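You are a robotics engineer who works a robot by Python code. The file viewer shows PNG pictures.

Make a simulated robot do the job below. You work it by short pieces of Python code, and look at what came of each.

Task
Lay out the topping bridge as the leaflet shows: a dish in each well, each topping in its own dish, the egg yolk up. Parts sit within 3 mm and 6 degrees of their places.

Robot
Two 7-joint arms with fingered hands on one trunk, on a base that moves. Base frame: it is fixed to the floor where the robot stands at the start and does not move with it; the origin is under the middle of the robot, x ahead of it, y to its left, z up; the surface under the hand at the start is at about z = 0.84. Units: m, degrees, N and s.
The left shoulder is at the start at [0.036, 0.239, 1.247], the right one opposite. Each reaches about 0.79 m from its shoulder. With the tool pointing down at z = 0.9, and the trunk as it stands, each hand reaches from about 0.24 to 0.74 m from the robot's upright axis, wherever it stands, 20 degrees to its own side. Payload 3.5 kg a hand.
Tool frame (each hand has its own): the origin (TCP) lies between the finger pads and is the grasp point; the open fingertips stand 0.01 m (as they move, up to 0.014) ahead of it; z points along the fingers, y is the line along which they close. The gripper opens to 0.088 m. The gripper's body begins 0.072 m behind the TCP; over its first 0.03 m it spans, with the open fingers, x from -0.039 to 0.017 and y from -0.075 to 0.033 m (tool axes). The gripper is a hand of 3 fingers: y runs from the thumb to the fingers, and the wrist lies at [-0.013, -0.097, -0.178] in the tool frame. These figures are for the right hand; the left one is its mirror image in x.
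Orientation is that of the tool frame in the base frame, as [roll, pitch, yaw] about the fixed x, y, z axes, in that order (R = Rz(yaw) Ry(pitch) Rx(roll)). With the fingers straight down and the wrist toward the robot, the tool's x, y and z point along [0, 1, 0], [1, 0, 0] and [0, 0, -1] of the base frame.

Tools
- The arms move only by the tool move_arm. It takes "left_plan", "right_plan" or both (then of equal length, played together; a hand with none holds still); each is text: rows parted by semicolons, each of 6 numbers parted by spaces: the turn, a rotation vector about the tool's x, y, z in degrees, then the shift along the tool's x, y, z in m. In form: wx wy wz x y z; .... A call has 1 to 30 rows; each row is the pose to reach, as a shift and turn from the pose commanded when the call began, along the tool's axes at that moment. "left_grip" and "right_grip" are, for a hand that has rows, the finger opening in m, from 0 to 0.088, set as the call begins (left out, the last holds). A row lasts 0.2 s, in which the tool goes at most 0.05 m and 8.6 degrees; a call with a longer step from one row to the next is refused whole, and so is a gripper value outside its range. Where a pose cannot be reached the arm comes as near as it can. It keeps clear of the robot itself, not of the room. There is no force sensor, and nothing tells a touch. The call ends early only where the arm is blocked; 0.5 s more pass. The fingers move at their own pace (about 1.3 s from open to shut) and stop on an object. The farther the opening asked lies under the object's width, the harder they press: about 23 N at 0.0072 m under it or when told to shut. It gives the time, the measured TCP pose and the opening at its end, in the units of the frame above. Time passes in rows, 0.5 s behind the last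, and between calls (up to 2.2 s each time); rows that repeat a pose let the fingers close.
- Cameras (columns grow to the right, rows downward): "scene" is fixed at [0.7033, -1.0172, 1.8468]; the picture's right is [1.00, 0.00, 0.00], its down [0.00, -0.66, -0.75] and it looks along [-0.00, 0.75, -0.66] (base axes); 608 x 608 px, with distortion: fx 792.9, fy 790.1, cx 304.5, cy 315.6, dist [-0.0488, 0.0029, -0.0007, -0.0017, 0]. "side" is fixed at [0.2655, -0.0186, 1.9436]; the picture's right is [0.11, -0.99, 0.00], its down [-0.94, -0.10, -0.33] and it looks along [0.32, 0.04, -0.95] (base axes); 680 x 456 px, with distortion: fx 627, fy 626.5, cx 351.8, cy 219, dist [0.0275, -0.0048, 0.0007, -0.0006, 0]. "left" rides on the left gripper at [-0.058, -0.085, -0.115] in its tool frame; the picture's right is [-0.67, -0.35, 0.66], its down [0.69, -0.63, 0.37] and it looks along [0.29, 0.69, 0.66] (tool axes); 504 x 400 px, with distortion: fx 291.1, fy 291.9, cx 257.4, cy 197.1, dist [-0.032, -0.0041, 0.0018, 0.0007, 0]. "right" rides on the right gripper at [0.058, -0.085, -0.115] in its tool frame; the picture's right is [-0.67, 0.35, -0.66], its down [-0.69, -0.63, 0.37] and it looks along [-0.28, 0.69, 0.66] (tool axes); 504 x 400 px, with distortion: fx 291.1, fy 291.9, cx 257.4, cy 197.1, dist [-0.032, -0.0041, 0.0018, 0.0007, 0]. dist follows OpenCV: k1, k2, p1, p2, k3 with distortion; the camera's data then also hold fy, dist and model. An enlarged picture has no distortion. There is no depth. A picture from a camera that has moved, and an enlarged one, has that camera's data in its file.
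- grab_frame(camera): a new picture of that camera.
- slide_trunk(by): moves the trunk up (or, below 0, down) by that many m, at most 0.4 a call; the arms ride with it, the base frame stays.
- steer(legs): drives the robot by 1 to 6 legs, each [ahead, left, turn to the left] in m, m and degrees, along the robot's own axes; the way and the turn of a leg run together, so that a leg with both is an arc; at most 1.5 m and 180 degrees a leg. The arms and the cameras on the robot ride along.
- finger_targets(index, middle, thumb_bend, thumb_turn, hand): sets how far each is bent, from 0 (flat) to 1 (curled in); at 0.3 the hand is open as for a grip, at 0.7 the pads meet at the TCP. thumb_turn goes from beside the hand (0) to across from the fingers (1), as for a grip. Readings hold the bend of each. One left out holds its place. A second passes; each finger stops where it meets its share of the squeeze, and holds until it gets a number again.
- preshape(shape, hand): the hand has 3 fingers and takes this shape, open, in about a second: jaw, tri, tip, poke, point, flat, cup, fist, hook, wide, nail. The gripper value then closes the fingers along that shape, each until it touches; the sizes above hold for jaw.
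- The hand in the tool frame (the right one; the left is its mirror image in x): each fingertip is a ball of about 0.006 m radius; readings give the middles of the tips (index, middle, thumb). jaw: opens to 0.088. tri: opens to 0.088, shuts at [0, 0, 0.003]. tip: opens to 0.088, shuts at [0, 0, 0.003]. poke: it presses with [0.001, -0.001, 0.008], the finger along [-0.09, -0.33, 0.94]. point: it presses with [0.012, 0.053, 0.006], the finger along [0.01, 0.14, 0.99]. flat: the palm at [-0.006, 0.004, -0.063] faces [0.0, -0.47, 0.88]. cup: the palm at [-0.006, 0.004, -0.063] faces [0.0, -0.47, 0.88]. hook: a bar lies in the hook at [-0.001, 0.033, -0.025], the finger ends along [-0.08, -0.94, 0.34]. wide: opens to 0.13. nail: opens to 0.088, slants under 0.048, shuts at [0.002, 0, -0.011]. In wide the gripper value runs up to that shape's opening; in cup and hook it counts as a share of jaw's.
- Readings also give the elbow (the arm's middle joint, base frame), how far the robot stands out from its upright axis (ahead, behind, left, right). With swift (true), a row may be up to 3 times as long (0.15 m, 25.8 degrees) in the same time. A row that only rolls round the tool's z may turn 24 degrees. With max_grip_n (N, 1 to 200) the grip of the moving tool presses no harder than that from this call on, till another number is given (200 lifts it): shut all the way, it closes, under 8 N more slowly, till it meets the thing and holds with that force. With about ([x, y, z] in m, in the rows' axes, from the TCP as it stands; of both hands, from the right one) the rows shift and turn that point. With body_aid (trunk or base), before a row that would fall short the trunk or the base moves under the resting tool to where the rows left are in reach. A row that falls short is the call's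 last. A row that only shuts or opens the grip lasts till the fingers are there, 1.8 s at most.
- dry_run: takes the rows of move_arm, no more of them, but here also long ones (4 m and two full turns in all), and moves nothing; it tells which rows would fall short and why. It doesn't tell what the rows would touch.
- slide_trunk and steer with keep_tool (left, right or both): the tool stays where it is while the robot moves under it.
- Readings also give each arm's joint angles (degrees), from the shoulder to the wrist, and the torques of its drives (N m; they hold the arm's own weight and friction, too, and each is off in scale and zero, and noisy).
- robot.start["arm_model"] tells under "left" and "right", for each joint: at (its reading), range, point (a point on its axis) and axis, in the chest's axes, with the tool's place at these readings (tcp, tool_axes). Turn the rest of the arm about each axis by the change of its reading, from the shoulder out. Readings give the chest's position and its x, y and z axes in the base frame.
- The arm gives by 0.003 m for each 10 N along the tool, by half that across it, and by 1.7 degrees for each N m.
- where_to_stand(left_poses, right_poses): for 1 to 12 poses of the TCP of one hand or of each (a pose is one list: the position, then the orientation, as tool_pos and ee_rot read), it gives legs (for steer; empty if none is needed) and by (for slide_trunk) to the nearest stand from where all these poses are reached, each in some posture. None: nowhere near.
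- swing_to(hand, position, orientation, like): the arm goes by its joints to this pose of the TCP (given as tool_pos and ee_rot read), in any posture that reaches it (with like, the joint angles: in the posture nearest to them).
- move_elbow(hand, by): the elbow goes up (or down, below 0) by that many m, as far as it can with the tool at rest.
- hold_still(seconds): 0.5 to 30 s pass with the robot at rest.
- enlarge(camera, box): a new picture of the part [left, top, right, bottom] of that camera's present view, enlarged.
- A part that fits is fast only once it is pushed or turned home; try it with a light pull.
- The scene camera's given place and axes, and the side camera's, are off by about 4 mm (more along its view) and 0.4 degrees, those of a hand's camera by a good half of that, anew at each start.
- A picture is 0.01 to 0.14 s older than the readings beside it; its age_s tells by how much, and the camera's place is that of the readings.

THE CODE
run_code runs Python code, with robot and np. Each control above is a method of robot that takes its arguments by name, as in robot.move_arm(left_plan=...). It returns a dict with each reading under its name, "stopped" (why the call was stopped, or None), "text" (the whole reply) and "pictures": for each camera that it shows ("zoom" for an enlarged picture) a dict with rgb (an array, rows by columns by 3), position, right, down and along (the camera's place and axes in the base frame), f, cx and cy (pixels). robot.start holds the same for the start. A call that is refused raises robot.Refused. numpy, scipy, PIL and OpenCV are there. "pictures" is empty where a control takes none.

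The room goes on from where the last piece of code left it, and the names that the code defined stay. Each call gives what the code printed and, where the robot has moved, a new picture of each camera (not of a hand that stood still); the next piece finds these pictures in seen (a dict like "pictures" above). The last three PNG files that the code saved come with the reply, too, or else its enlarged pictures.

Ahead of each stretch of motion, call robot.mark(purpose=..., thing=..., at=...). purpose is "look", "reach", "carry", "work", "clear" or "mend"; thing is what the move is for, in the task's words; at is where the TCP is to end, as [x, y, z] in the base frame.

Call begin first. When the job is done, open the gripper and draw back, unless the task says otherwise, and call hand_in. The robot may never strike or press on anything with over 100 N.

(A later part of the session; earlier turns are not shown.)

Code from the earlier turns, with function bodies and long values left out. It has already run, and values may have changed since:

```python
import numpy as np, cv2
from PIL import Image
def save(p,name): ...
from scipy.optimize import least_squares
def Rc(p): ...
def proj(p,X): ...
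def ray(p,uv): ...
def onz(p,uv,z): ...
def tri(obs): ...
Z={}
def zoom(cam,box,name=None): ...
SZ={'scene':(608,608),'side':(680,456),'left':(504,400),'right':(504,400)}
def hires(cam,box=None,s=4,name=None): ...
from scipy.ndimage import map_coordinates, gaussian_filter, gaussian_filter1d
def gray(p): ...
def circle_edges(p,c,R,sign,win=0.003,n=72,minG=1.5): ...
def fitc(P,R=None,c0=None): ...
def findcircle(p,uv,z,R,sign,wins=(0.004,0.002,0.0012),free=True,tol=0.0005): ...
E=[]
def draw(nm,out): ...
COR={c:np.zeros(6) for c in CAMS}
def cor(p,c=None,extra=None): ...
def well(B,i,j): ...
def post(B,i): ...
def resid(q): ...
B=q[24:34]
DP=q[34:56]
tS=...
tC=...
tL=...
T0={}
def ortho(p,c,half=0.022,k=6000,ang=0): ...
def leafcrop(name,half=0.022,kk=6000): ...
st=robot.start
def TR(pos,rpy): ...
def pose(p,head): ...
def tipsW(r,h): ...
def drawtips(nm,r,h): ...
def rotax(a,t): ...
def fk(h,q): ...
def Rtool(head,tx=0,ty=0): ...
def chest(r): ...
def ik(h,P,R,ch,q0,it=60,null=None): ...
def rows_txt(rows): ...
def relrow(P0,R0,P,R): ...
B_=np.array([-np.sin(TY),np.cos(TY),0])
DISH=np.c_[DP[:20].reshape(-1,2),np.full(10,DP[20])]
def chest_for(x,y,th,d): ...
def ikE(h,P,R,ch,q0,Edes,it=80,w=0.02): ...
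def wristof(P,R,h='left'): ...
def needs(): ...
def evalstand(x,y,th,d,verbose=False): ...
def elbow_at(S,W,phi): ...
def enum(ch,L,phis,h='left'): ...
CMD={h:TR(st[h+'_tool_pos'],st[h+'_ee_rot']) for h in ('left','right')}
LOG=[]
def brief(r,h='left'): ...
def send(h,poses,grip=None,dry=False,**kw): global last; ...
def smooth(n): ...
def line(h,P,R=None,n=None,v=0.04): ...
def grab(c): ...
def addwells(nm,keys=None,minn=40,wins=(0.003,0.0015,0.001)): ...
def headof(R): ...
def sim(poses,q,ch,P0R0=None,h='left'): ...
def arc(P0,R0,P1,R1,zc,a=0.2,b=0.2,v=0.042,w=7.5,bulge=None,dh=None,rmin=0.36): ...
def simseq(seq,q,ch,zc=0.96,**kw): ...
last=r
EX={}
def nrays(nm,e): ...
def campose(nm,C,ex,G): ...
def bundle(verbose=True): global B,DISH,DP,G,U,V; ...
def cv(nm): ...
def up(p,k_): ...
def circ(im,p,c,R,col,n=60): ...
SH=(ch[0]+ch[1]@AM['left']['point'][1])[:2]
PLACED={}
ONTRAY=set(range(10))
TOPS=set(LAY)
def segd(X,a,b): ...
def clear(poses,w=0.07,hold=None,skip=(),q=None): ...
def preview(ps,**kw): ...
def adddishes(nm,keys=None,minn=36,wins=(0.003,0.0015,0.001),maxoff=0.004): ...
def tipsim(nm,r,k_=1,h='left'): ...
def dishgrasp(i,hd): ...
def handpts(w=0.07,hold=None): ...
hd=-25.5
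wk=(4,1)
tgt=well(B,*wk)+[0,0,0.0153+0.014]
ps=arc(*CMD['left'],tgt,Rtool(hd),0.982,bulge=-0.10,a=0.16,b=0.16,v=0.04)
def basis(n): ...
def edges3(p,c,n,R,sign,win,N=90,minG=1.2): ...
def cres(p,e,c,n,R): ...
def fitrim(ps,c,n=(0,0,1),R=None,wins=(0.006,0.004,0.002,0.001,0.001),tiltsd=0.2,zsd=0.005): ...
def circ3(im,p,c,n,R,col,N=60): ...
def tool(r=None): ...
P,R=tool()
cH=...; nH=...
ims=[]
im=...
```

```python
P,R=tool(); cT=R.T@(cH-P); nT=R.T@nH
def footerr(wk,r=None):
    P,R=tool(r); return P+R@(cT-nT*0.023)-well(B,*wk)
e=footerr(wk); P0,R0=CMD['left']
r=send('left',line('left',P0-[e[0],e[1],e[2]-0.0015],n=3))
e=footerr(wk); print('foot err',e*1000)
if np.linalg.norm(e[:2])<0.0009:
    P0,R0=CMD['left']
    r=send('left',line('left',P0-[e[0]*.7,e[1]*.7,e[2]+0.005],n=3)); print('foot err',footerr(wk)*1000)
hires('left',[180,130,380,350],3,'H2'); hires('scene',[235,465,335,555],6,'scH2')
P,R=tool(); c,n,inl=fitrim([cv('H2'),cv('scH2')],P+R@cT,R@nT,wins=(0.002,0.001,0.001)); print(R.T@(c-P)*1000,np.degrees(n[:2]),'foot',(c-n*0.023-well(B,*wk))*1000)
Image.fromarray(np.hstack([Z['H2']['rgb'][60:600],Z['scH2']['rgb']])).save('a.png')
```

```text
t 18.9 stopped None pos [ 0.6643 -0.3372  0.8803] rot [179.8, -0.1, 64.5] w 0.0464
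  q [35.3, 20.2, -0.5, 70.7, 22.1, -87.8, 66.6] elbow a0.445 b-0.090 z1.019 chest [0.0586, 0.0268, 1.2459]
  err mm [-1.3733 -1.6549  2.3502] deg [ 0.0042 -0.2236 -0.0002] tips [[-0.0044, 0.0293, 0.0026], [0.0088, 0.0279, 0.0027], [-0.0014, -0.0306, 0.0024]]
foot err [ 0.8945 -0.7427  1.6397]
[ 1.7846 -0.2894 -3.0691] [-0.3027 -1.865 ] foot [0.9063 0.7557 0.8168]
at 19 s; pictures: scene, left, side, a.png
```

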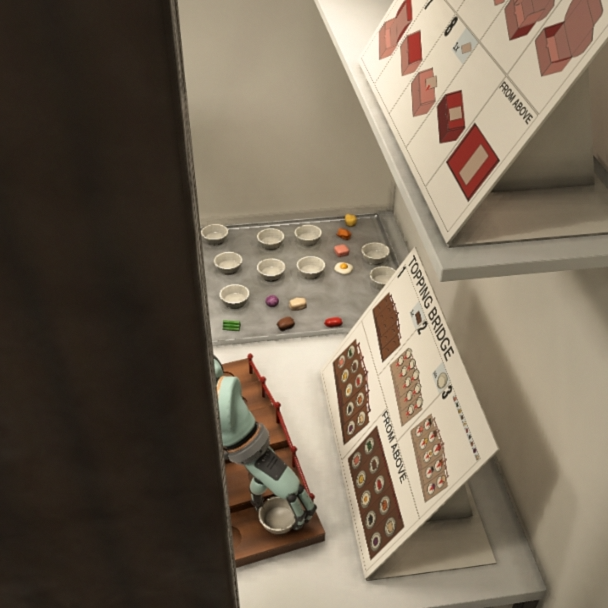

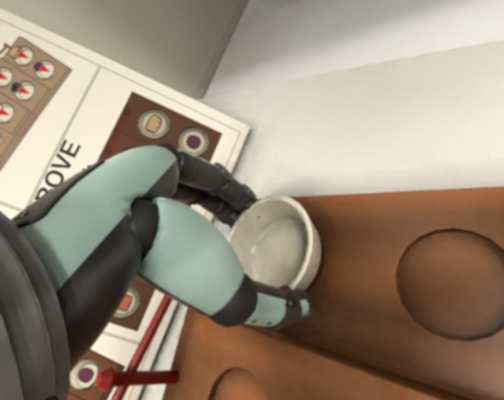

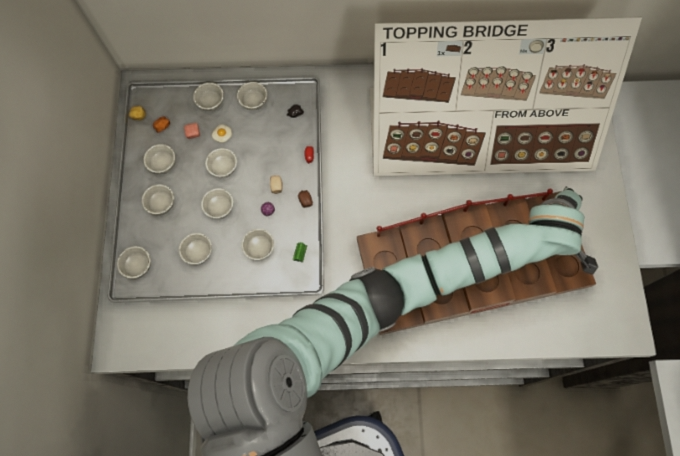

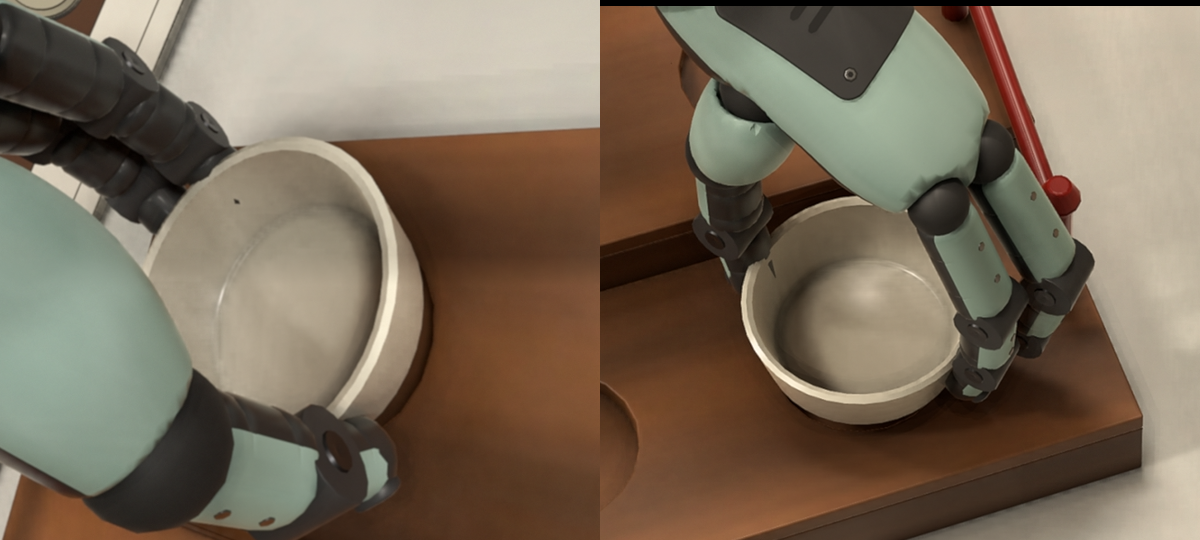

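```python
PEX=np.r_[[0.0004]*3,[np.radians(0.07)]*3]
def register(nm,extra=()):
    obs=[(k,e) for n,k,e in E if n==nm]+list(extra)
    def f(ex):
        p=cor(Z[nm],extra=ex); r=[ex/PEX]
        for k,e in obs:
            c,R=(DISH[k[1]],DP[21]) if k[0]=='d' else (well(B,k[1],k[2]),B[7]) if k[0]=='w' else (k[1],DP[21])
            r.append(cres(p,e,c,np.array([0,0,1.]),R)/0.0005)
        return np.concatenate(r)
    EX[nm]=least_squares(f,np.zeros(6),x_scale=0.001).x; print(nm,'ex',EX[nm][:3]*1000,np.degrees(EX[nm][3:]))
hires('left',[180,130,504,400],3,'H2'); addwells('H2',keys=[(4,0),(3,1)],minn=20); register('H2')
P,R=tool(); c,n,inl=fitrim([cv('H2'),cv('scH2')],P+R@cT,R@nT,wins=(0.002,0.001,0.001)); print(R.T@(c-P)*1000,np.degrees(n[:2]),'foot',(c-n*0.023-well(B,*wk))*1000,[len(i) for i in inl])
ims=[]
for v in ('H2','scH2'):
    p=up(cv(v),2); im=p['rgb'].copy(); circ3(im,p,c,n,0.029,(0,0,255)); circ3(im,p,c-n*0.0166,n,0.024,(255,0,0)); circ3(im,p,c-n*0.023,n,0.02,(255,0,255)); circ(im,p,well(B,*wk),B[7],(0,255,0)); ims.append(im[300:1100,200:1000] if v=='H2' else im[250:1050,150:950])
Image.fromarray(np.hstack(ims)).save('a.png')
```

```text
H2 (3, 1) [-0.9459  0.2723] 23
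H2 (4, 0) [-0.7838  0.2691] 51
H2 ex [-0.3231 -0.4262  0.3924] [ 0.0501 -0.0262  0.0252]
[ 1.2687  0.0552 -3.9656] [ 0.0152 -1.7156] foot [0.8641 0.0816 1.7114] [44, 58]
at 19 s; pictures: a.png
```

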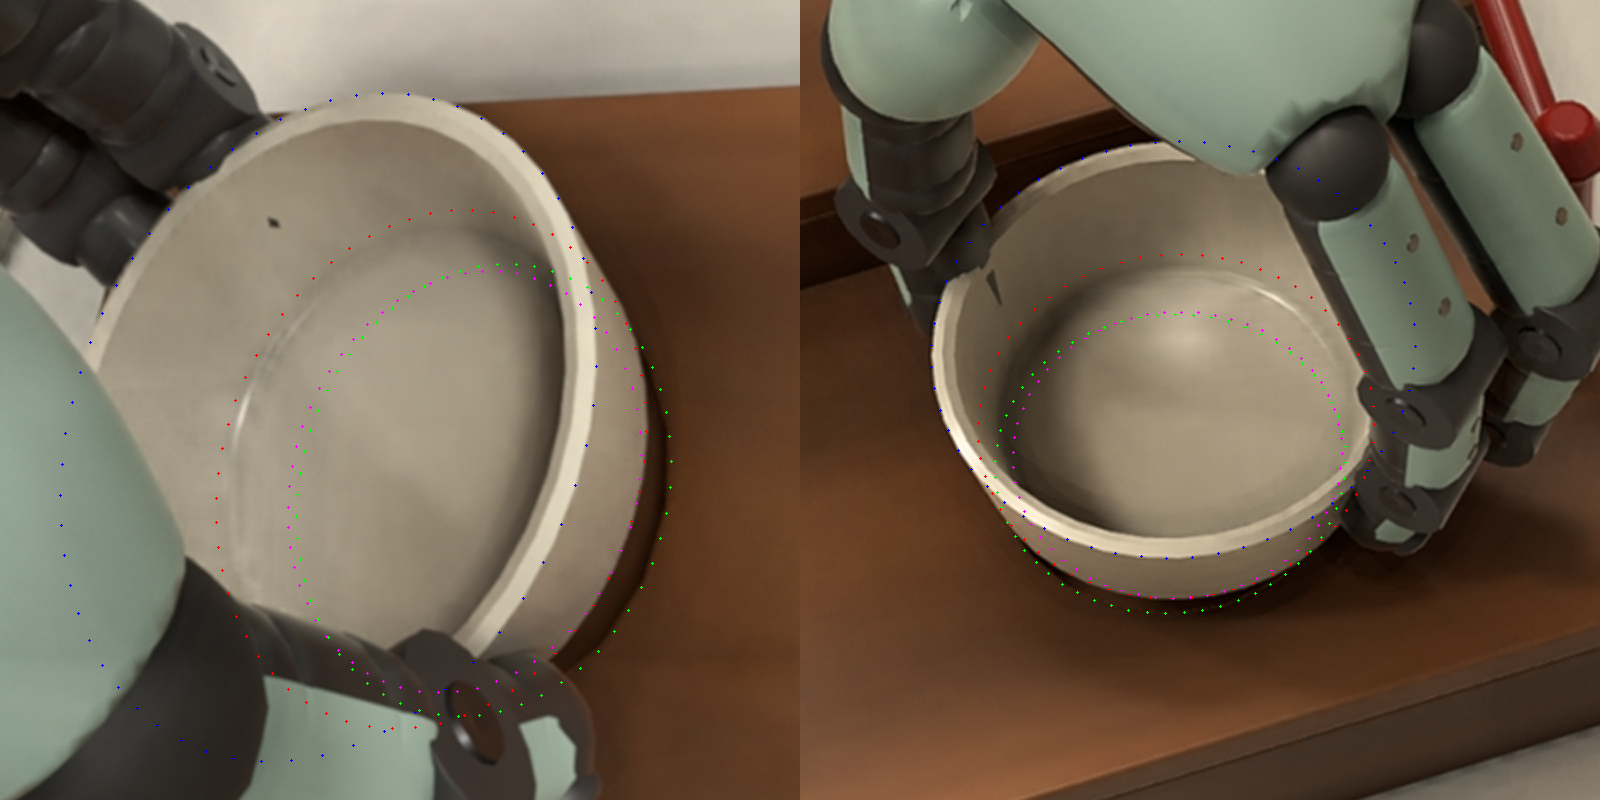

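```python
P0,R0=CMD['left']
r=send('left',line('left',P0+[-0.0007,0,-0.0066],n=3))
hires('left',[180,130,504,400],3,'H3'); hires('scene',[235,465,335,555],6,'scH3'); addwells('H3',keys=[(4,0),(3,1)],minn=20); register('H3')
P,R=tool(); c,n,inl=fitrim([cv('H3'),cv('scH3')],P+R@cT,R@nT,wins=(0.002,0.001,0.001)); print(R.T@(c-P)*1000,np.degrees(n[:2]),'foot',(c-n*0.023-well(B,*wk))*1000,[len(i) for i in inl])
foot=c-n*0.023-well(B,*wk)
if foot[2]<-0.0035 and np.linalg.norm(n[:2])<0.06:
    robot.mark(purpose='clear',thing='dish',at=(CMD['left'][0]+[0,0,0.05]).tolist())
    r=send('left',[CMD['left']],grip=0.061)
    hires('left',[180,130,504,400],3,'H4'); hires('scene',[235,465,335,555],6,'scH4'); addwells('H4',keys=[(4,0),(3,1)],minn=20); register('H4')
    c,n,inl=fitrim([cv('H4'),cv('scH4')],c,n,wins=(0.002,0.001,0.001)); print(np.degrees(n[:2]),'rim',(c-well(B,*wk))*1000,[len(i) for i in inl])
    Image.fromarray(np.hstack([Z['H4']['rgb'][60:600,:600],Z['scH4']['rgb']])).save('a.png')
```

```text
t 19.8 stopped None pos [ 0.663  -0.3363  0.8738] rot [179.7, -0.1, 64.5] w 0.046
  q [35.1, 20.1, -1.0, 69.8, 21.5, -86.4, 66.7] elbow a0.447 b-0.090 z1.023 chest [0.0577, 0.0266, 1.2445]
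  err mm [-1.9733 -0.7549  2.4502] deg [-0.0389 -0.3138 -0.0003] tips [[-0.0044, 0.0293, 0.0026], [0.0088, 0.0279, 0.0027], [0.001, -0.0296, 0.0026]]
H3 (3, 1) [-1.1936  0.5507] 20
H3 (4, 0) [-0.962   0.5106] 53
H3 ex [-0.3174 -0.6595  0.5602] [ 0.0723 -0.0247  0.0352]
[ 1.4294  1.5894 -5.0849] [0.2201 0.0161] foot [ 0.9233 -0.2252 -3.6711] [48, 54]
t 20.9 stopped None pos [ 0.6631 -0.336   0.8724] rot [179.8, -0.1, 64.5] w 0.0616
  q [35.1, 20.1, -1.0, 69.7, 21.5, -86.4, 66.7] elbow a0.447 b-0.090 z1.023 chest [0.058, 0.0262, 1.2445]
  err mm [-1.8733 -0.4549  1.0502] deg [ 0.0042 -0.2236 -0.0002] tips [[-0.0047, 0.0354, 0.0044], [0.0088, 0.0364, 0.0034], [0.0005, -0.0366, 0.0032]]
H4 (3, 1) [-0.6975  1.2427] 21
H4 (4, 0) [-0.9585  0.8594] 54
H4 ex [-0.0358 -0.7884  0.8428] [ 0.0785 -0.0086 -0.021 ]
[ 0.0374 -0.0342] rim [ 0.6084 -0.5512 19.4089] [53, 60]
at 21 s; pictures: scene, left, side, a.png
```

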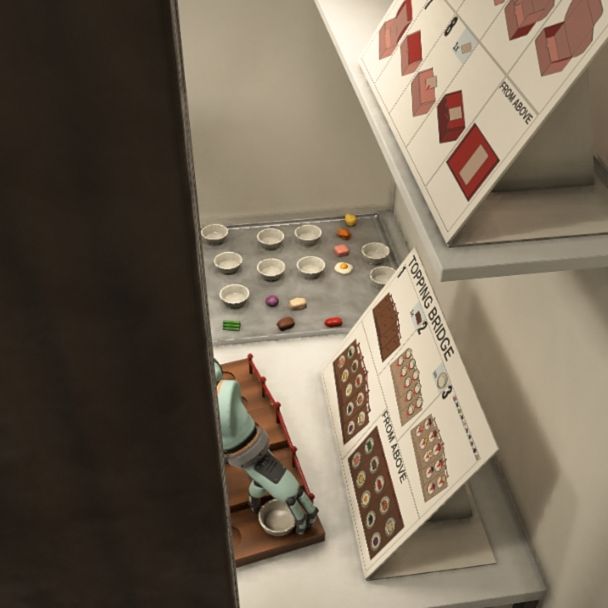

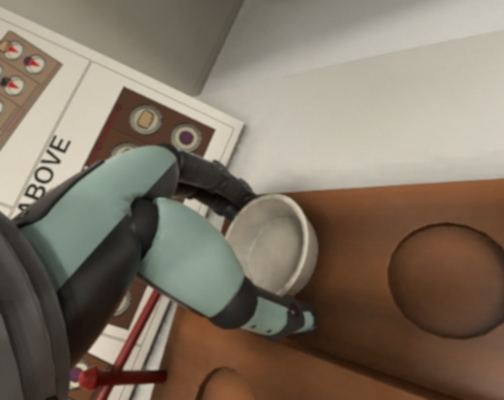

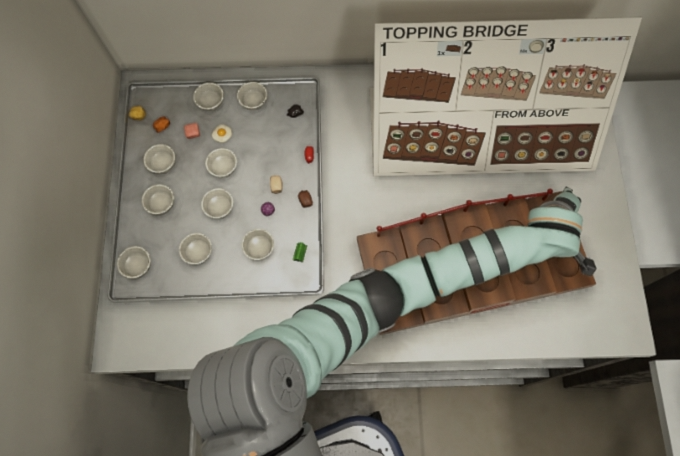

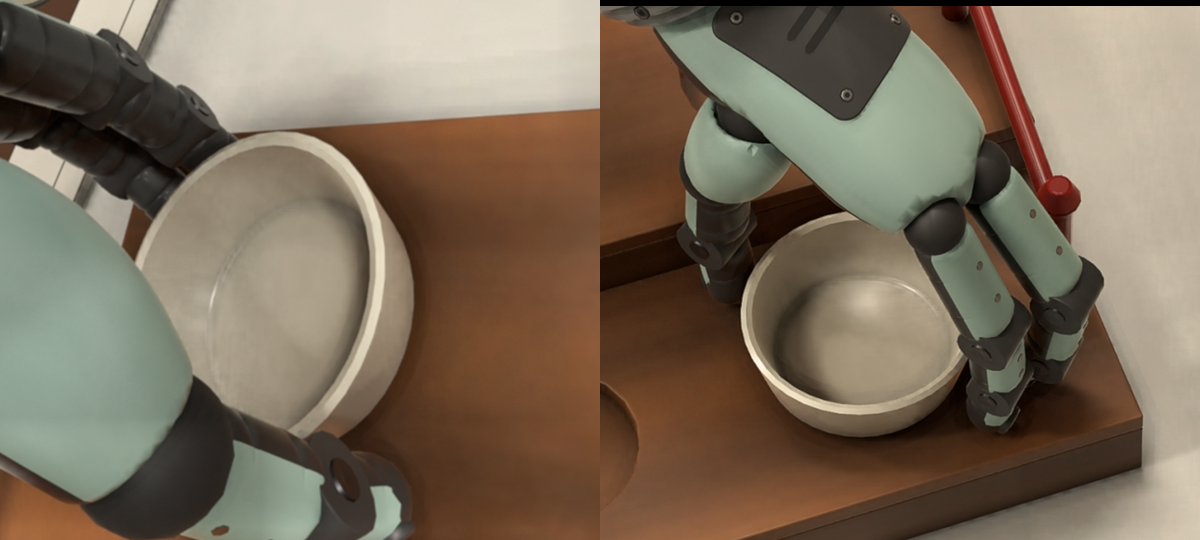

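```python
PLACED[(4,1)]=c.copy(); SEAT=0.0194
bundle(False); print(COR['left'][:3]*1000,np.degrees(COR['left'][3:]),B[:7]); print({k:np.round(v[:3]*1000,2) for k,v in EX.items()})
def fitrim(ps,c,n=(0,0,1),R=None,wins=(0.003,0.002,0.001,0.001),tiltsd=0.04,zsd=0.002,xysd=0.005,inner=True):
    R=DP[21] if R is None else R; q=np.r_[c,n[0]/n[2],n[1]/n[2]]; q00=q.copy(); sg=0.00025
    for w in wins:
        es=[edges3(p,q[:3],np.r_[q[3:],1],R,-1,w) for p in ps]
        def f(q):
            r=np.concatenate([cres(p,e,q[:3],np.r_[q[3:],1],R) for p,e in zip(ps,es)]); s=max(w/6,0.00012)
            r=np.sign(r)*s*np.sqrt(np.log1p((r/s)**2))
            return np.r_[r/sg,(q-q00)/[xysd,xysd,zsd,tiltsd,tiltsd]]
        q=least_squares(f,q,x_scale=[.001,.001,.001,.03,.03]).x
    n=np.r_[q[3:],1]; n/=np.linalg.norm(n)
    return q[:3],n,[e[abs(cres(p,e,q[:3],n,R))<0.0003] for p,e in zip(ps,es)]
def camtool(nm):
    p=cv(nm); Rt=Rc(Z[nm]); 
    return p
for (nm,sn,li) in (('H1','scH1',-5),('H2','scH2',-3),('H3','scH3',-2),('H4','scH4',-1)):
    rr=[l[2] for l in LOG if np.allclose(TR(l[2]['left_tool_pos'],l[2]['left_ee_rot'])[0]+TR(l[2]['left_tool_pos'],l[2]['left_ee_rot'])[1]@[-0.058,-0.085,-0.115],Z[nm]['position'],atol=0.0007)]
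    P,R=tool(rr[-1]); c0=P+R@[0.001,0.0005,-0.004]
    c2,n2,i2=fitrim([cv(nm),cv(sn)],c0); c1,n1,i1=fitrim([cv(nm)],c0)
    print(nm,R.T@(c2-P)*1000,np.degrees(n2[:2]),'| hand only',(c1-c2)*1000,np.degrees(n1[:2]),'foot diff',((c1-.023*n1)-(c2-.023*n2))*1000,len(i1[0]))
```

```text
[ 0.4816  0.4608 -1.2775] [0.0094 0.37   0.0038] [ 0.5744 -0.2018  0.3408  0.078   0.0779  0.8599  0.018 ]
{'L0': array([0.32, 0.08, 0.35]), 'L1': array([-0.64, -0.23, -0.65]), 'R0': array([0.28, 0.27, 0.28]), 'R1': array([-0.33, -0.24, -0.33]), 'L2': array([ 0.31,  0.11, -0.08]), 'H1': array([ 0.34,  0.7 , -0.26]), 'H2': array([-0.2 , -0.02,  0.  ]), 'H3': array([-0.19, -0.25,  0.17]), 'H4': array([ 0.09, -0.37,  0.44])}
Traceback (most recent call last):
  File "code39", line 20, in <module>
    P,R=tool(rr[-1]); c0=P+R@[0.001,0.0005,-0.004]
             ~~^^^^
IndexError: list index out of range
at 21 s; pictures: none, as the robot has not moved
```

```python
for (nm,sn,li) in (('H1','scH1',-4),('H2','scH2',-3),('H3','scH3',-2),('H4','scH4',-1)):
    P,R=tool(LOG[li][2]); c0=P+R@[0.001,0.0005,-0.004]
    print('cam in tool',R.T@(Z[nm]['position']-P)*1000, (Rc(Z[nm])@R)[2])
    c2,n2,i2=fitrim([cv(nm),cv(sn)],c0); c1,n1,i1=fitrim([cv(nm)],c0)
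    print(nm,R.T@(c2-P)*1000,np.degrees(n2[:2]),'| hand only',(c1-c2)*1000,np.degrees(n1[:2]),'foot diff',((c1-.023*n1)-(c2-.023*n2))*1000,len(i1[0]))
for nm,li in (('L2',1),('G2',3)):
    P,R=tool(LOG[li][2]); print('cam in tool',R.T@(Z[nm]['position']-P)*1000, (Rc(Z[nm])@R)[2])
P,R=tool(st); print(R.T@(Z['L0']['position']-P)*1000)
```

```text
cam in tool [ -57.0489  -84.0849 -114.494 ] [0.2842 0.6944 0.661 ]
H1 [ 0.9323 -0.0985 -4.1872] [1.3662 0.0649] | hand only [-0.3521 -0.0174  0.454 ] [ 1.7253 -0.9257] foot diff [-0.4963  0.3802  0.4609] 41
cam in tool [ -56.7061  -85.6891 -114.399 ] [0.2857 0.6945 0.6603]
H2 [ 0.7887 -0.6466 -4.264 ] [ 0.0944 -1.7112] | hand only [-0.683   0.039   0.8349] [ 0.5238 -2.0913] foot diff [-0.8553  0.1916  0.8409] 46
cam in tool [ -57.0319  -84.7781 -114.8452] [0.285  0.6948 0.6602]
H3 [ 0.9467  0.8996 -5.3953] [0.2647 0.0119] | hand only [-0.6626  0.0493  0.763 ] [ 0.6874 -0.3129] foot diff [-0.8323  0.1797  0.7647] 50
cam in tool [ -57.4695  -85.4315 -115.3994] [0.2849 0.6951 0.6601]
H4 [ 0.1675  0.708  -6.8607] [ 0.1114 -0.0148] | hand only [ 0.1083 -0.0733 -0.1306] [ 0.0691 -0.2445] foot diff [ 0.1253  0.019  -0.1304] 54
cam in tool [ -58.5512  -85.6983 -115.398 ] [0.2827 0.6979 0.6581]
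cam in tool [ -58.1473  -85.199  -113.6987] [0.2839 0.6963 0.6593]
[ -58.3471  -85.1992 -115.2535]
at 21 s; pictures: none, as the robot has not moved
```

```python
cnt=[10]
def nn(p): cnt[0]+=1; return '%s%d'%(p,cnt[0])
def boxaround(cam,X,half):
    p=cor(grab(cam)); uv=proj(p,X)[0]; W,H=SZ[cam]
    return [int(max(0,uv[0]-half)),int(max(0,uv[1]-half)),int(min(W,uv[0]+half)),int(min(H,uv[1]+half))]
def bestpath(P1,R1,zc,hold=None,w=0.07,need=0.02,bulges=(None,-0.02,-0.04,-0.06,-0.08,-0.1,-0.12,-0.14),**kw):
    for bg in bulges:
        ps=arc(*CMD['left'],P1,R1,zc,bulge=bg,**kw)
        cl=dict((k,d) for k,d,_ in clear(ps,w=w,hold=hold))
        if cl.get('leaflet',1)>=0.028: break
    return ps
def reachdish(i,hd,zc=0.965,go=True,w=0.070,dz=0.0,**kw):
    P,R=dishgrasp(i,hd); P=P+[0,0,dz-0.001]
    ps=bestpath(P,R,zc,w=w,a=0.16,b=0.18,**kw)
    print(sim(ps,np.array(last['left_joint angles']),chest(last),CMD['left'])[1])
    print('ends',clear(ps,w=w,skip=('D%d'%i,))[:7]); print('mid',clear(ps[4:-4],w=w)[:4])
    t=send('left',ps,dry=True).split('\n')[0]; print(t)
    if go and t.startswith('every'):
        robot.mark(purpose='reach',thing='dish',at=P.tolist()); send('left',ps,grip=w)
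    return ps
ps=reachdish(3,0,go=False)
```

```text
q -20 18 67 97 54 -80 20 | E a0.37 b0.22 z0.99 | zmin 0.977 bmax 0.23 lat 0.32 err 0.0000 margin 22 rows 22
ends [('D6', -0.0, 21), ('egg', 0.0, 21), ('bridge', 0.0028, 0), ('W41', 0.0044, 0), ('post', 0.0093, 2), ('table', 0.0095, 21), ('rail', 0.0169, 2)]
mid [('post', 0.0117, 2), ('rail', 0.0199, 2)]
every row is in reach
at 21 s; pictures: scene, side
```

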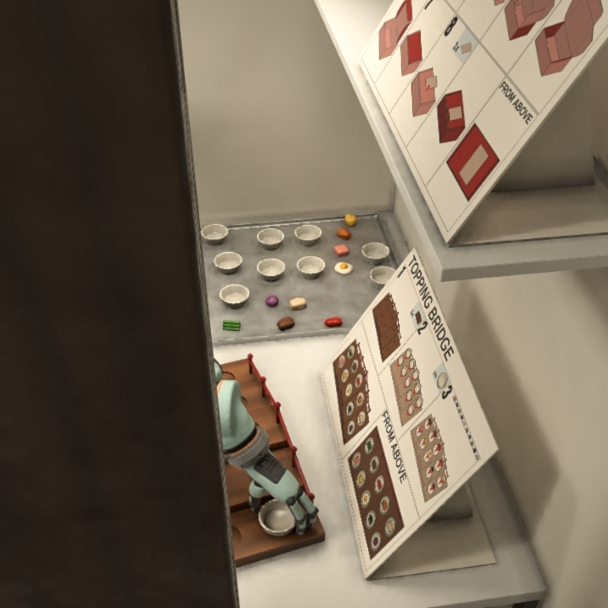

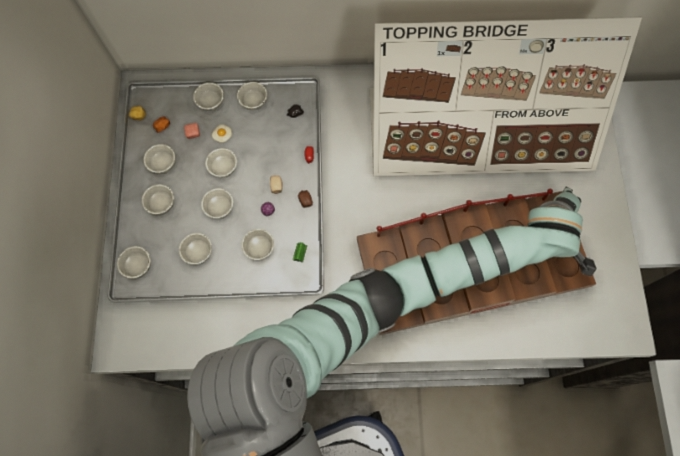

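```python
def retop():
    Cn={n:cv(n) for n in ('sideT','scT','L0','R0')}
    for k in tS:
        o=[(Cn[n],d[k]) for n,d in (('sideT',tS),('scT',tC)) if k in d]
        if len(o)<2: o+=[(Cn['L0'],tL[k])]
        T0[k]=tri(o)[0]
retop(); print(T0)
def pickclear(i,hd,w=0.07):
    P,R=dishgrasp(i,hd); hp,hr=handpts(w); X=P+hp@R.T; out={}
    obs=[('D%d'%k,DISH[k],0.029) for k in ONTRAY if k!=i]+[(k,np.r_[T0[k][:2],2*T0[k][2]-0.8425+0.002],0.018) for k in TOPS]
    for k,c,R_ in obs: out[k]=np.min(np.hypot(np.maximum(np.linalg.norm(X[:,:2]-c[:2],axis=1)-R_,0),np.maximum(X[:,2]-c[2],0))-hr)
    out['wall']=np.min(0.388-X@B_-hr)
    k=min(out,key=out.get); return '%s:%d'%(k[:3],out[k]*1000)
for i in sorted(ONTRAY):
    print(i,'radial',round(np.degrees(np.arctan2(*(DISH[i][:2]-SH)[::-1]))),' '.join('%d=%s'%(hd,pickclear(i,hd)) for hd in range(-30,70,10)))
```

```text
{'yellow': array([0.8033, 0.4642, 0.8535]), 'orange': array([0.7863, 0.4148, 0.8499]), 'ham': array([0.7795, 0.3533, 0.8507]), 'egg': array([0.7818, 0.296 , 0.847 ]), 'black': array([0.8466, 0.1625, 0.8468]), 'red': array([0.7554, 0.1223, 0.8502]), 'tofu': array([0.6877, 0.1753, 0.8511]), 'brown': array([0.6651, 0.1169, 0.8505]), 'purple': array([0.637 , 0.183 , 0.8517]), 'green': array([0.5623, 0.1123, 0.85  ])}
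0 radial 23 -30=ham:7 -20=ham:5 -10=ham:6 0=ham:10 10=egg:13 20=egg:10 30=egg:9 40=egg:12 50=egg:16 60=D1:18
1 radial 15 -30=egg:26 -20=egg:27 -10=egg:31 0=egg:37 10=egg:43 20=D0:42 30=D0:34 40=D0:24 50=D0:15 60=D0:6
3 radial 23 -30=D6:14 -20=D6:7 -10=D6:2 0=D6:0 10=D6:0 20=D6:3 30=egg:6 40=egg:10 50=egg:16 60=egg:22
4 radial 36 -30=wal:-32 -20=wal:-19 -10=wal:-4 0=D5:1 10=D5:0 20=D5:2 30=D5:5 40=D5:11 50=D5:19 60=D5:26
5 radial 40 -30=wal:-29 -20=wal:-16 -10=D4:-4 0=D4:-4 10=D4:-4 20=D4:0 30=D4:1 40=D4:5 50=D4:12 60=D4:20
6 radial 27 -30=D3:1 -20=D3:-4 -10=D3:-4 0=D3:-4 10=D3:-2 20=D3:0 30=D3:2 40=D3:8 50=D3:15 60=D3:24
7 radial 38 -30=D6:2 -20=D6:2 -10=D6:7 0=D6:9 10=D6:12 20=D6:17 30=D6:24 40=D5:31 50=D5:34 60=D9:37
8 radial 18 -30=pur:2 -20=pur:0 -10=pur:0 0=pur:3 10=pur:5 20=pur:7 30=pur:13 40=D6:19 50=D6:21 60=gre:17
9 radial 54 -30=wal:-62 -20=wal:-49 -10=wal:-35 0=wal:-19 10=wal:-2 20=wal:14 30=wal:23 40=wal:16 50=wal:10 60=wal:6
at 21 s; pictures: none, as the robot has not moved
```

```python
def grabdish(i,hd,close=True):
    nm=nn('G'); hires('left',[130,100,504,400],2.5,nm); adddishes(nm,minn=30); register(nm)
    p=cv(nm); Pc=p['position']; Rcam=Rc(p)
    P,R=toolfromcam(nm); d=R.T@(DISH[i]-P); print('dish in tool mm',d*1000)
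    return nm,d
CT=np.array([-0.0578,-0.0851,-0.1147])
def toolfromcam(nm):
    P,R=tool(); p=Z[nm]; ex=EX.get(nm,np.zeros(6))
    Pv=p['position']+ex[:3]@Rc(p)-R@CT
    return 0.75*Pv+0.25*P,R
ps=reachdish(3,-28,zc=0.975)
nm,d=grabdish(3,-28)
im=tipsim(nm,last); circ(im,cv(nm),DISH[3],0.029,(0,0,255)); Image.fromarray(im).save('a.png')
```

```text
q -18 22 74 88 76 -89 -13 | E a0.39 b0.21 z0.99 | zmin 0.986 bmax 0.23 lat 0.32 err 0.0000 margin 24 rows 23
ends [('bridge', 0.0028, 0), ('W41', 0.0044, 0), ('table', 0.0095, 22), ('egg', 0.0104, 22), ('D6', 0.0124, 22), ('post', 0.0142, 2), ('rail', 0.018, 1)]
mid [('post', 0.0153, 2), ('rail', 0.025, 2)]
every row is in reach
t 26.0 stopped None pos [0.7114 0.2816 0.8627] rot [179.9, 0.1, 61.7] w 0.0701
  q [-18.5, 22.7, 74.8, 88.5, 77.1, -90.1, -13.4] elbow a0.391 b0.215 z0.994 chest [0.0577, 0.0295, 1.2455]
  err mm [-1.085   1.4539  0.1947] deg [-0.1353 -0.041  -0.2999] tips [[-0.0054, 0.0414, 0.0045], [0.0085, 0.0412, 0.0033], [-0.0002, -0.0414, 0.0033]]
G11 3 [0.0996 1.3776] 44
G11 ex [ 0.4851 -0.935  -0.2664] [ 0.0821  0.022  -0.0084]
dish in tool mm [ 0.2738  1.4754 -4.6913]
at 26 s; pictures: scene, left, side, a.png
```

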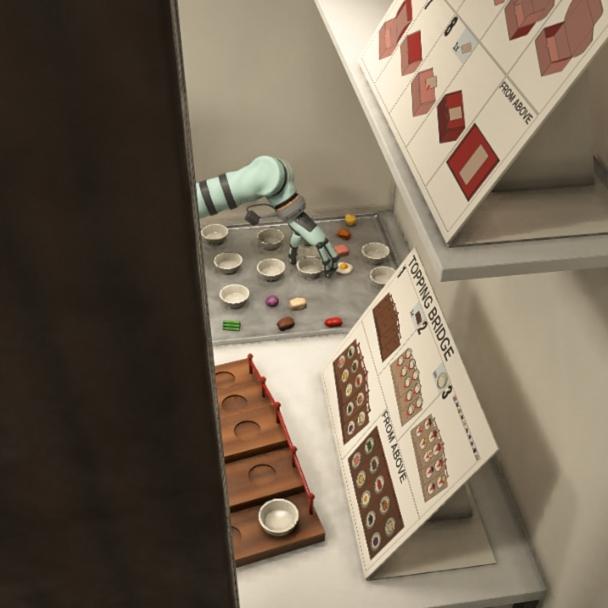

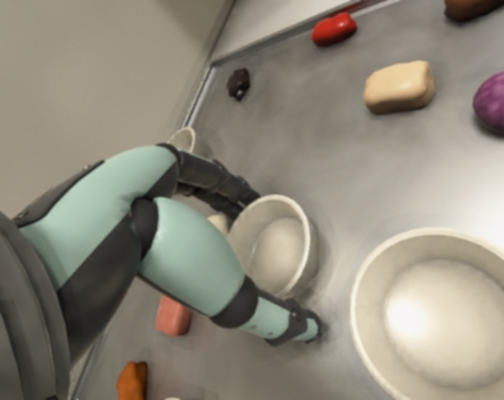

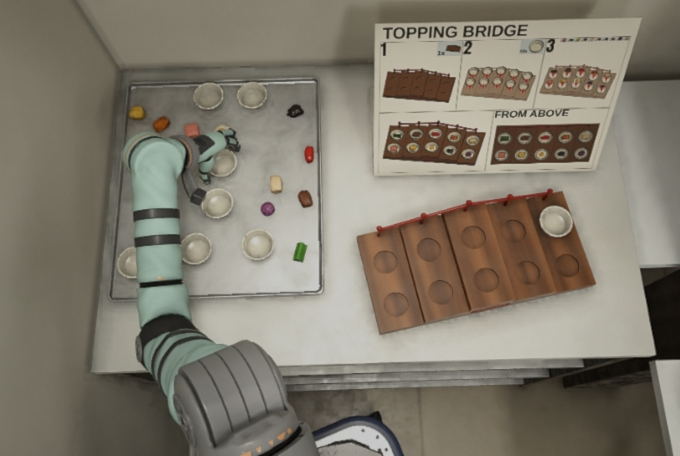

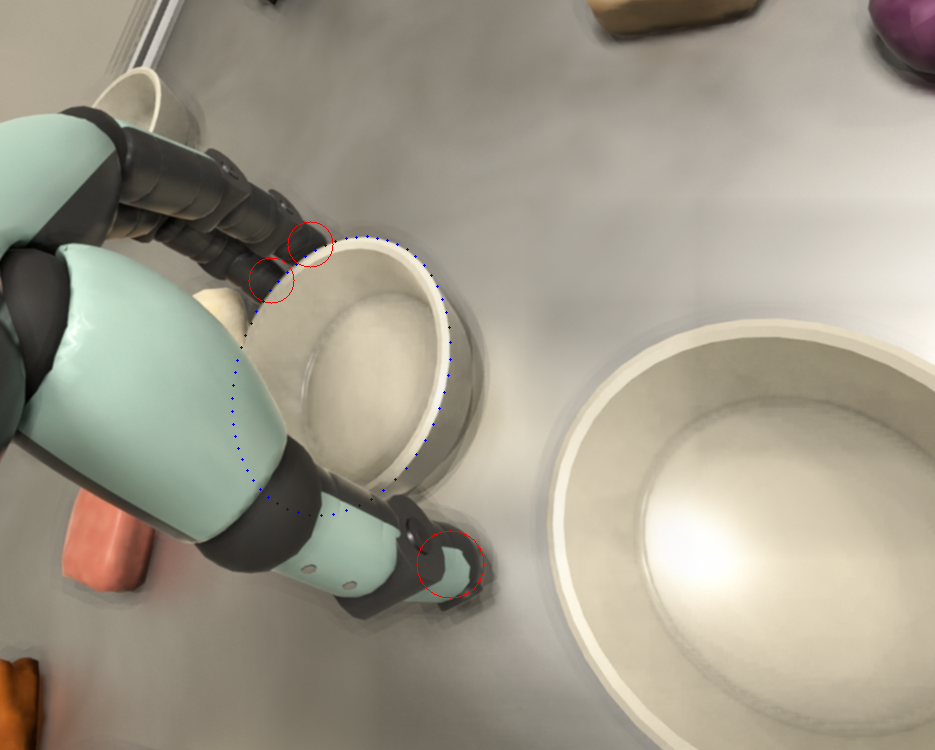

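```python
TV=['sideT','scT','L0','R0','L2','G2']
def fullview(keep=True):
    nm=nn('G'); hires('left',[60,0,504,400],3,nm); adddishes(nm,minn=22,wins=(0.004,0.002,0.001)); register(nm)
    if keep: TV.append(nm)
    return nm
E[:]=[x for x in E if x[0]!='G11']
nm=fullview()
def checkdish(wk):
    c=well(B,*wk)+[0,0,SEAT]; a=nn('cs'); hires('side',boxaround('side',c,28),6,a); p=cv(a)
    r_=findcircle(p,proj(p,c)[0],c[2],DP[21],-1,wins=(0.003,0.0015,0.001),free=True,tol=0.0004)
    print('dish',wk,'side: off mm',(r_[0]-c)[:2]*1000,'R',round(r_[1],5),len(r_[2])); return r_[0]
checkdish((4,1))
def closedish(i,nm):
    P,R=toolfromcam(nm); d=R.T@(DISH[i]-P); print('dish in tool mm',d*1000)
    corr=R@np.array([d[0]-0.001,d[1]-0.0,0]); P0,R0=CMD['left']
    if np.linalg.norm(corr)<0.001: corr*=0
    send('left',[(P0+corr,R0)],grip=0.0,max_grip_n=8); ONTRAY.discard(i); return d
d=closedish(3,nm)
def held(prior,wk=None,scene=True,zsd=0.001,show='a.png'):
    nm=nn('H'); hires('left',[130,100,504,400],3,nm)
    if wk is not None:
        addwells(nm,keys=[(i,j) for i in range(5) for j in range(2) if (i,j)!=wk and (i,j) not in PLACED and abs(i-wk[0])<=2],minn=22)
    else: adddishes(nm,minn=22,wins=(0.004,0.002,0.001))
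    register(nm); P,R=toolfromcam(nm); vs=[nm]
    if scene:
        sn=nn('sc'); hires('scene',boxaround('scene',P,45),6,sn); vs.append(sn)
    c,n,inl=fitrim([cv(v) for v in vs],P+R@prior,zsd=zsd)
    print('held: tool mm',R.T@(c-P)*1000,'tilt',np.degrees(n[:2]),[len(i) for i in inl])
    if scene:
        c1,n1,_=fitrim([cv(nm)],P+R@prior,zsd=zsd); print('  hand only: foot diff',((c1-.0235*n1)-(c-.0235*n))*1000)
    ims=[]
    for v in vs:
        p=cv(v); im=p['rgb'].copy(); circ3(im,p,c,n,0.029,(0,0,255)); circ3(im,p,c-n*0.0166,n,0.024,(255,0,0))
        if wk is not None: circ(im,p,well(B,*wk),B[7],(0,255,0))
        ims.append(im if v==nm else np.pad(im,((0,900-im.shape[0]),(0,0),(0,0))))
    if show: Image.fromarray(np.hstack(ims)).save(show)
    if wk is not None: print('foot err mm',(c-0.0235*n-well(B,*wk))*1000,'rim over seat',(c[2]-well(B,*wk)[2]-SEAT)*1000)
    return c,n,R.T@(c-P)
c,n,cT=held(np.array([0.001,0,d[2]]))
```

```text
G12 1 [-0.4572  1.556 ] 30
G12 3 [0.0845 1.3666] 44
G12 6 [-0.6546  0.8401] 24
G12 ex [ 0.2602 -0.7818  0.146 ] [0.119  0.0411 0.0319]
dish (4, 1) side: off mm [ 0.7021 -0.6111] R 0.02895 72
dish in tool mm [-0.0066  1.2741 -4.826 ]
t 26.7 stopped None pos [0.7131 0.2797 0.8641] rot [179.9, 0.0, 61.7] w 0.0573
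  q [-18.4, 22.6, 74.6, 88.9, 76.9, -90.1, -13.0] elbow a0.392 b0.214 z0.996 chest [0.0577, 0.0294, 1.2455]
  err mm [-0.0295  1.0442  1.5907] deg [-0.0472 -0.0882 -0.3   ] tips [[-0.0042, 0.0349, 0.0036], [0.0089, 0.0334, 0.003], [0.0001, -0.0341, 0.003]]
H14 1 [ 0.6205 -0.58  ] 28
H14 ex [-0.0106  0.2728  0.0711] [-0.0435  0.008  -0.0112]
held: tool mm [ 2.2157  0.1447 -3.7212] tilt [ 0.1595 -0.1898] [48, 69]
  hand only: foot diff [-0.241  -0.1607  0.0536]
at 27 s; pictures: scene, left, side, a.png
```

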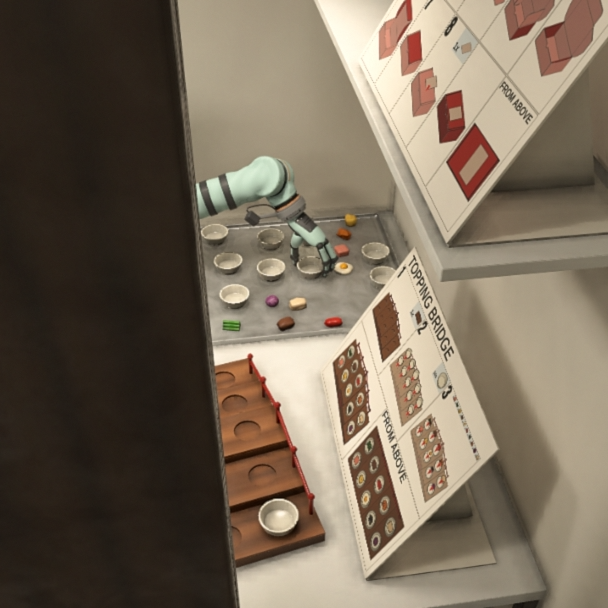

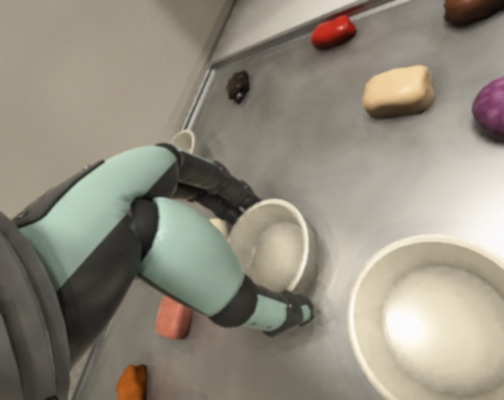

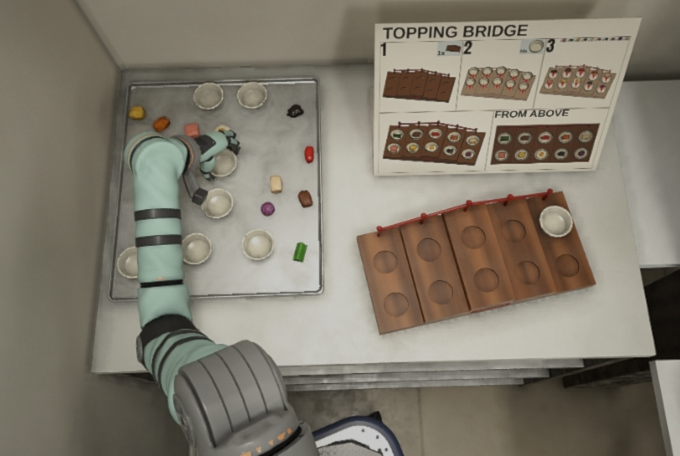

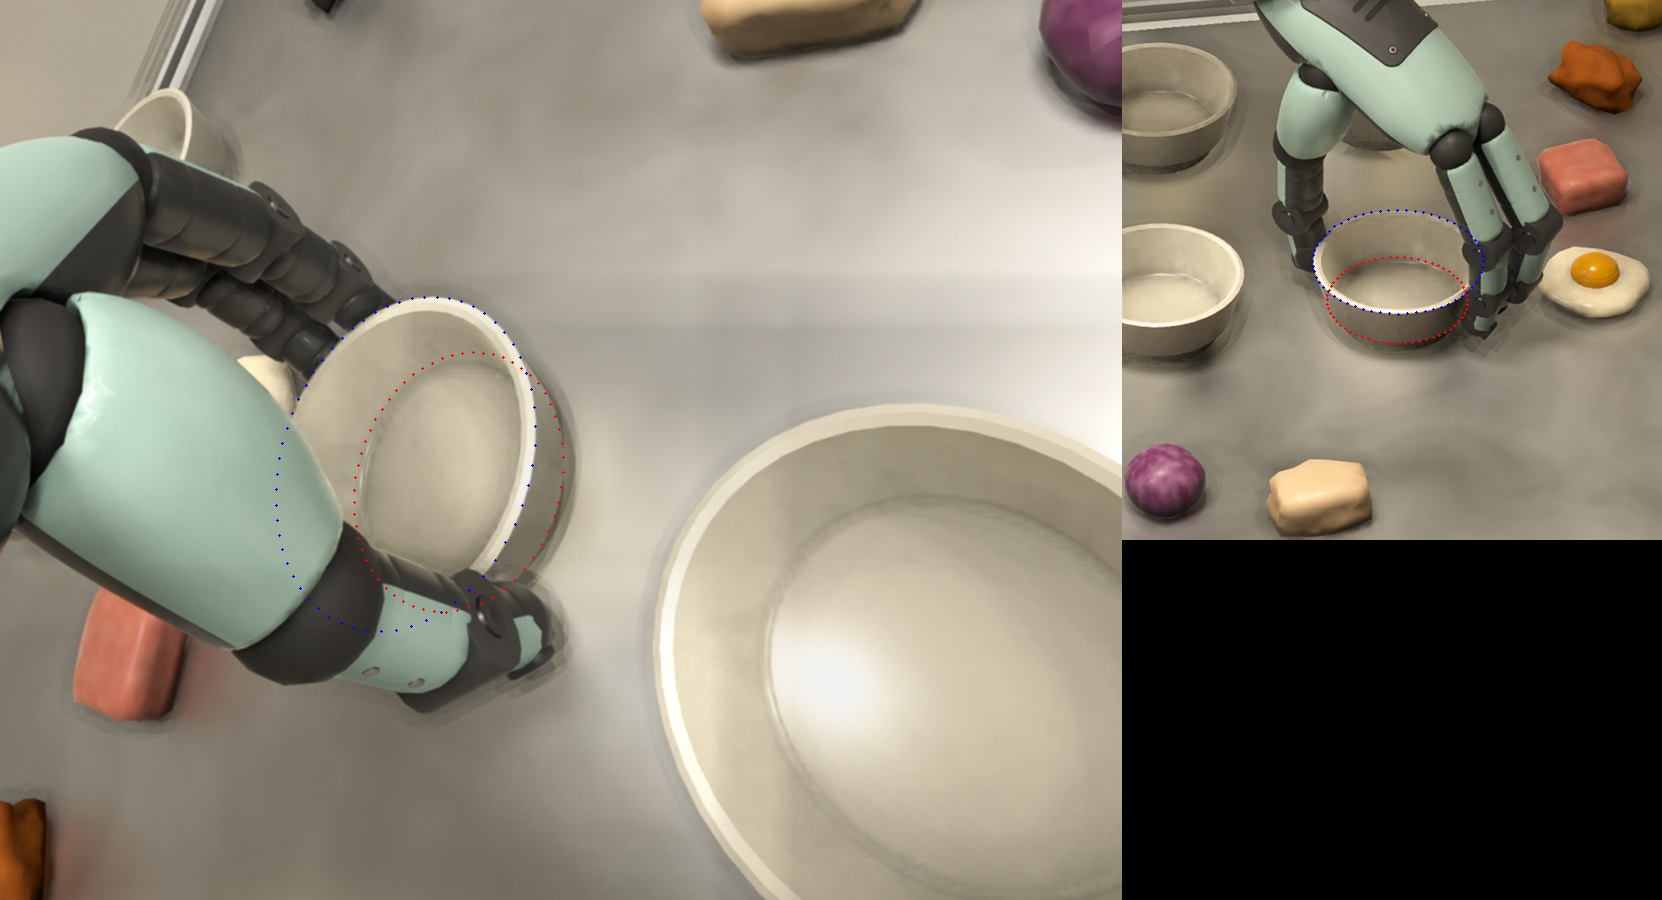

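```python
def circle_edges(p,c,R,sign,win=0.003,n=72,minG=1.5):
    g=gray(p); H,W=g.shape; pts=[]; rs=np.linspace(R-win,R+win,61); dr=rs[1]-rs[0]
    for a in np.linspace(0,2*np.pi,n,endpoint=False):
        X=c+np.outer(rs,[np.cos(a),np.sin(a),0]); uv=proj(p,X)
        if uv[:,0].min()<3 or uv[:,1].min()<3 or uv[:,0].max()>W-4 or uv[:,1].max()>H-4: continue
        v=map_coordinates(g,[uv[:,1],uv[:,0]],order=1); step=np.linalg.norm(uv[1]-uv[0])
        if v.min()<3: continue
        d=sign*gaussian_filter1d(v,max(0.6/step,0.00012/dr,0.5),order=1)/step; i=np.argmax(d)
        if i<2 or i>len(rs)-3 or d[i]<minG*min(1,3000*dr/step): continue
        o=0.5*(d[i-1]-d[i+1])/(d[i-1]-2*d[i]+d[i+1]-1e-9); pts.append(uv[i]+o*(uv[i+1]-uv[i-1])/2)
    return np.array(pts).reshape(-1,2)
TERR=np.array([-0.0015,-0.0005,0.002])
def carrydish(wk,hd,cT,zc=0.98,go=True,hold0=0,dh=None,**kw):
    R=Rtool(hd); P=well(B,*wk)+[0,0,0.0235+0.006]-R@cT-TERR
    ps=[CMD['left']]*hold0+bestpath(P,R,zc,hold='dish',w=0.05,a=0.16,b=0.18,v=0.04,dh=dh,**kw)
    print(sim(ps,np.array(last['left_joint angles']),chest(last),CMD['left'])[1])
    print('path',clear(ps,w=0.05,hold='dish',skip=('table',))[:6]); print('mid',clear(ps[4:-4],w=0.05,hold='dish')[:4])
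    q=sim(ps,np.array(last['left_joint angles']),chest(last),CMD['left'])[0]
    print('seated+open',clear([(P+TERR-[0,0,0.0105],R)],w=0.062,q=q)[:4])
    t=send('left',ps,dry=True).split('\n')[0]; print(t)
    if go and t.startswith('every'):
        robot.mark(purpose='carry',thing='dish',at=(P-[0,0,0.01]).tolist()); send('left',ps)
    return ps
wk=(4,0); ps=carrydish(wk,-30,np.array([0.0015,0,-0.0048]),hold0=1)
c,n,cT=held(np.array([0.0015,0,-0.0048]),wk,scene=True)
```

```text
q 34 17 -9 75 23 -93 73 | E a0.43 b-0.09 z1.02 | zmin 0.980 bmax 0.23 lat 0.30 err 0.0000 margin 18 rows 25
path [('bridge', 0.0017, 24), ('egg', 0.0123, 0), ('W41', 0.0144, 24), ('D6', 0.0174, 0), ('post', 0.0175, 16), ('rail', 0.027, 16)]
mid [('post', 0.0175, 12), ('rail', 0.027, 12)]
seated+open [('bridge', 0.0021, 0), ('W41', 0.0124, 0), ('table', 0.0211, 0)]
every row is in reach
t 33.0 stopped None pos [ 0.5892 -0.3629  0.8834] rot [179.9, -0.1, 60.0] w 0.0453
  q [34.1, 17.9, -9.9, 78.4, 25.3, -95.1, 74.9] elbow a0.430 b-0.090 z1.013 chest [0.0586, 0.0257, 1.2446]
  err mm [-1.2537 -0.4236  0.7901] deg [ 0.0366 -0.1366 -0.0001] tips [[-0.0051, 0.028, 0.0037], [0.0079, 0.0275, 0.0028], [-0.0002, -0.0293, 0.002]]
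H16 (3, 0) [-0.0157  0.9185] 23
H16 (3, 1) [-0.1184  0.9684] 32
H16 ex [ 0.2851 -0.6047  0.1332] [0.0586 0.0071 0.0154]
held: tool mm [ 1.6079  0.1274 -5.5308] tilt [ 1.5429 -0.9602] [42, 18]
  hand only: foot diff [ 0.5755 -0.0184 -0.4834]
foot err mm [0.448  1.4723 5.3058] rim over seat 9.393992132044366
at 33 s; pictures: scene, left, side, a.png
```

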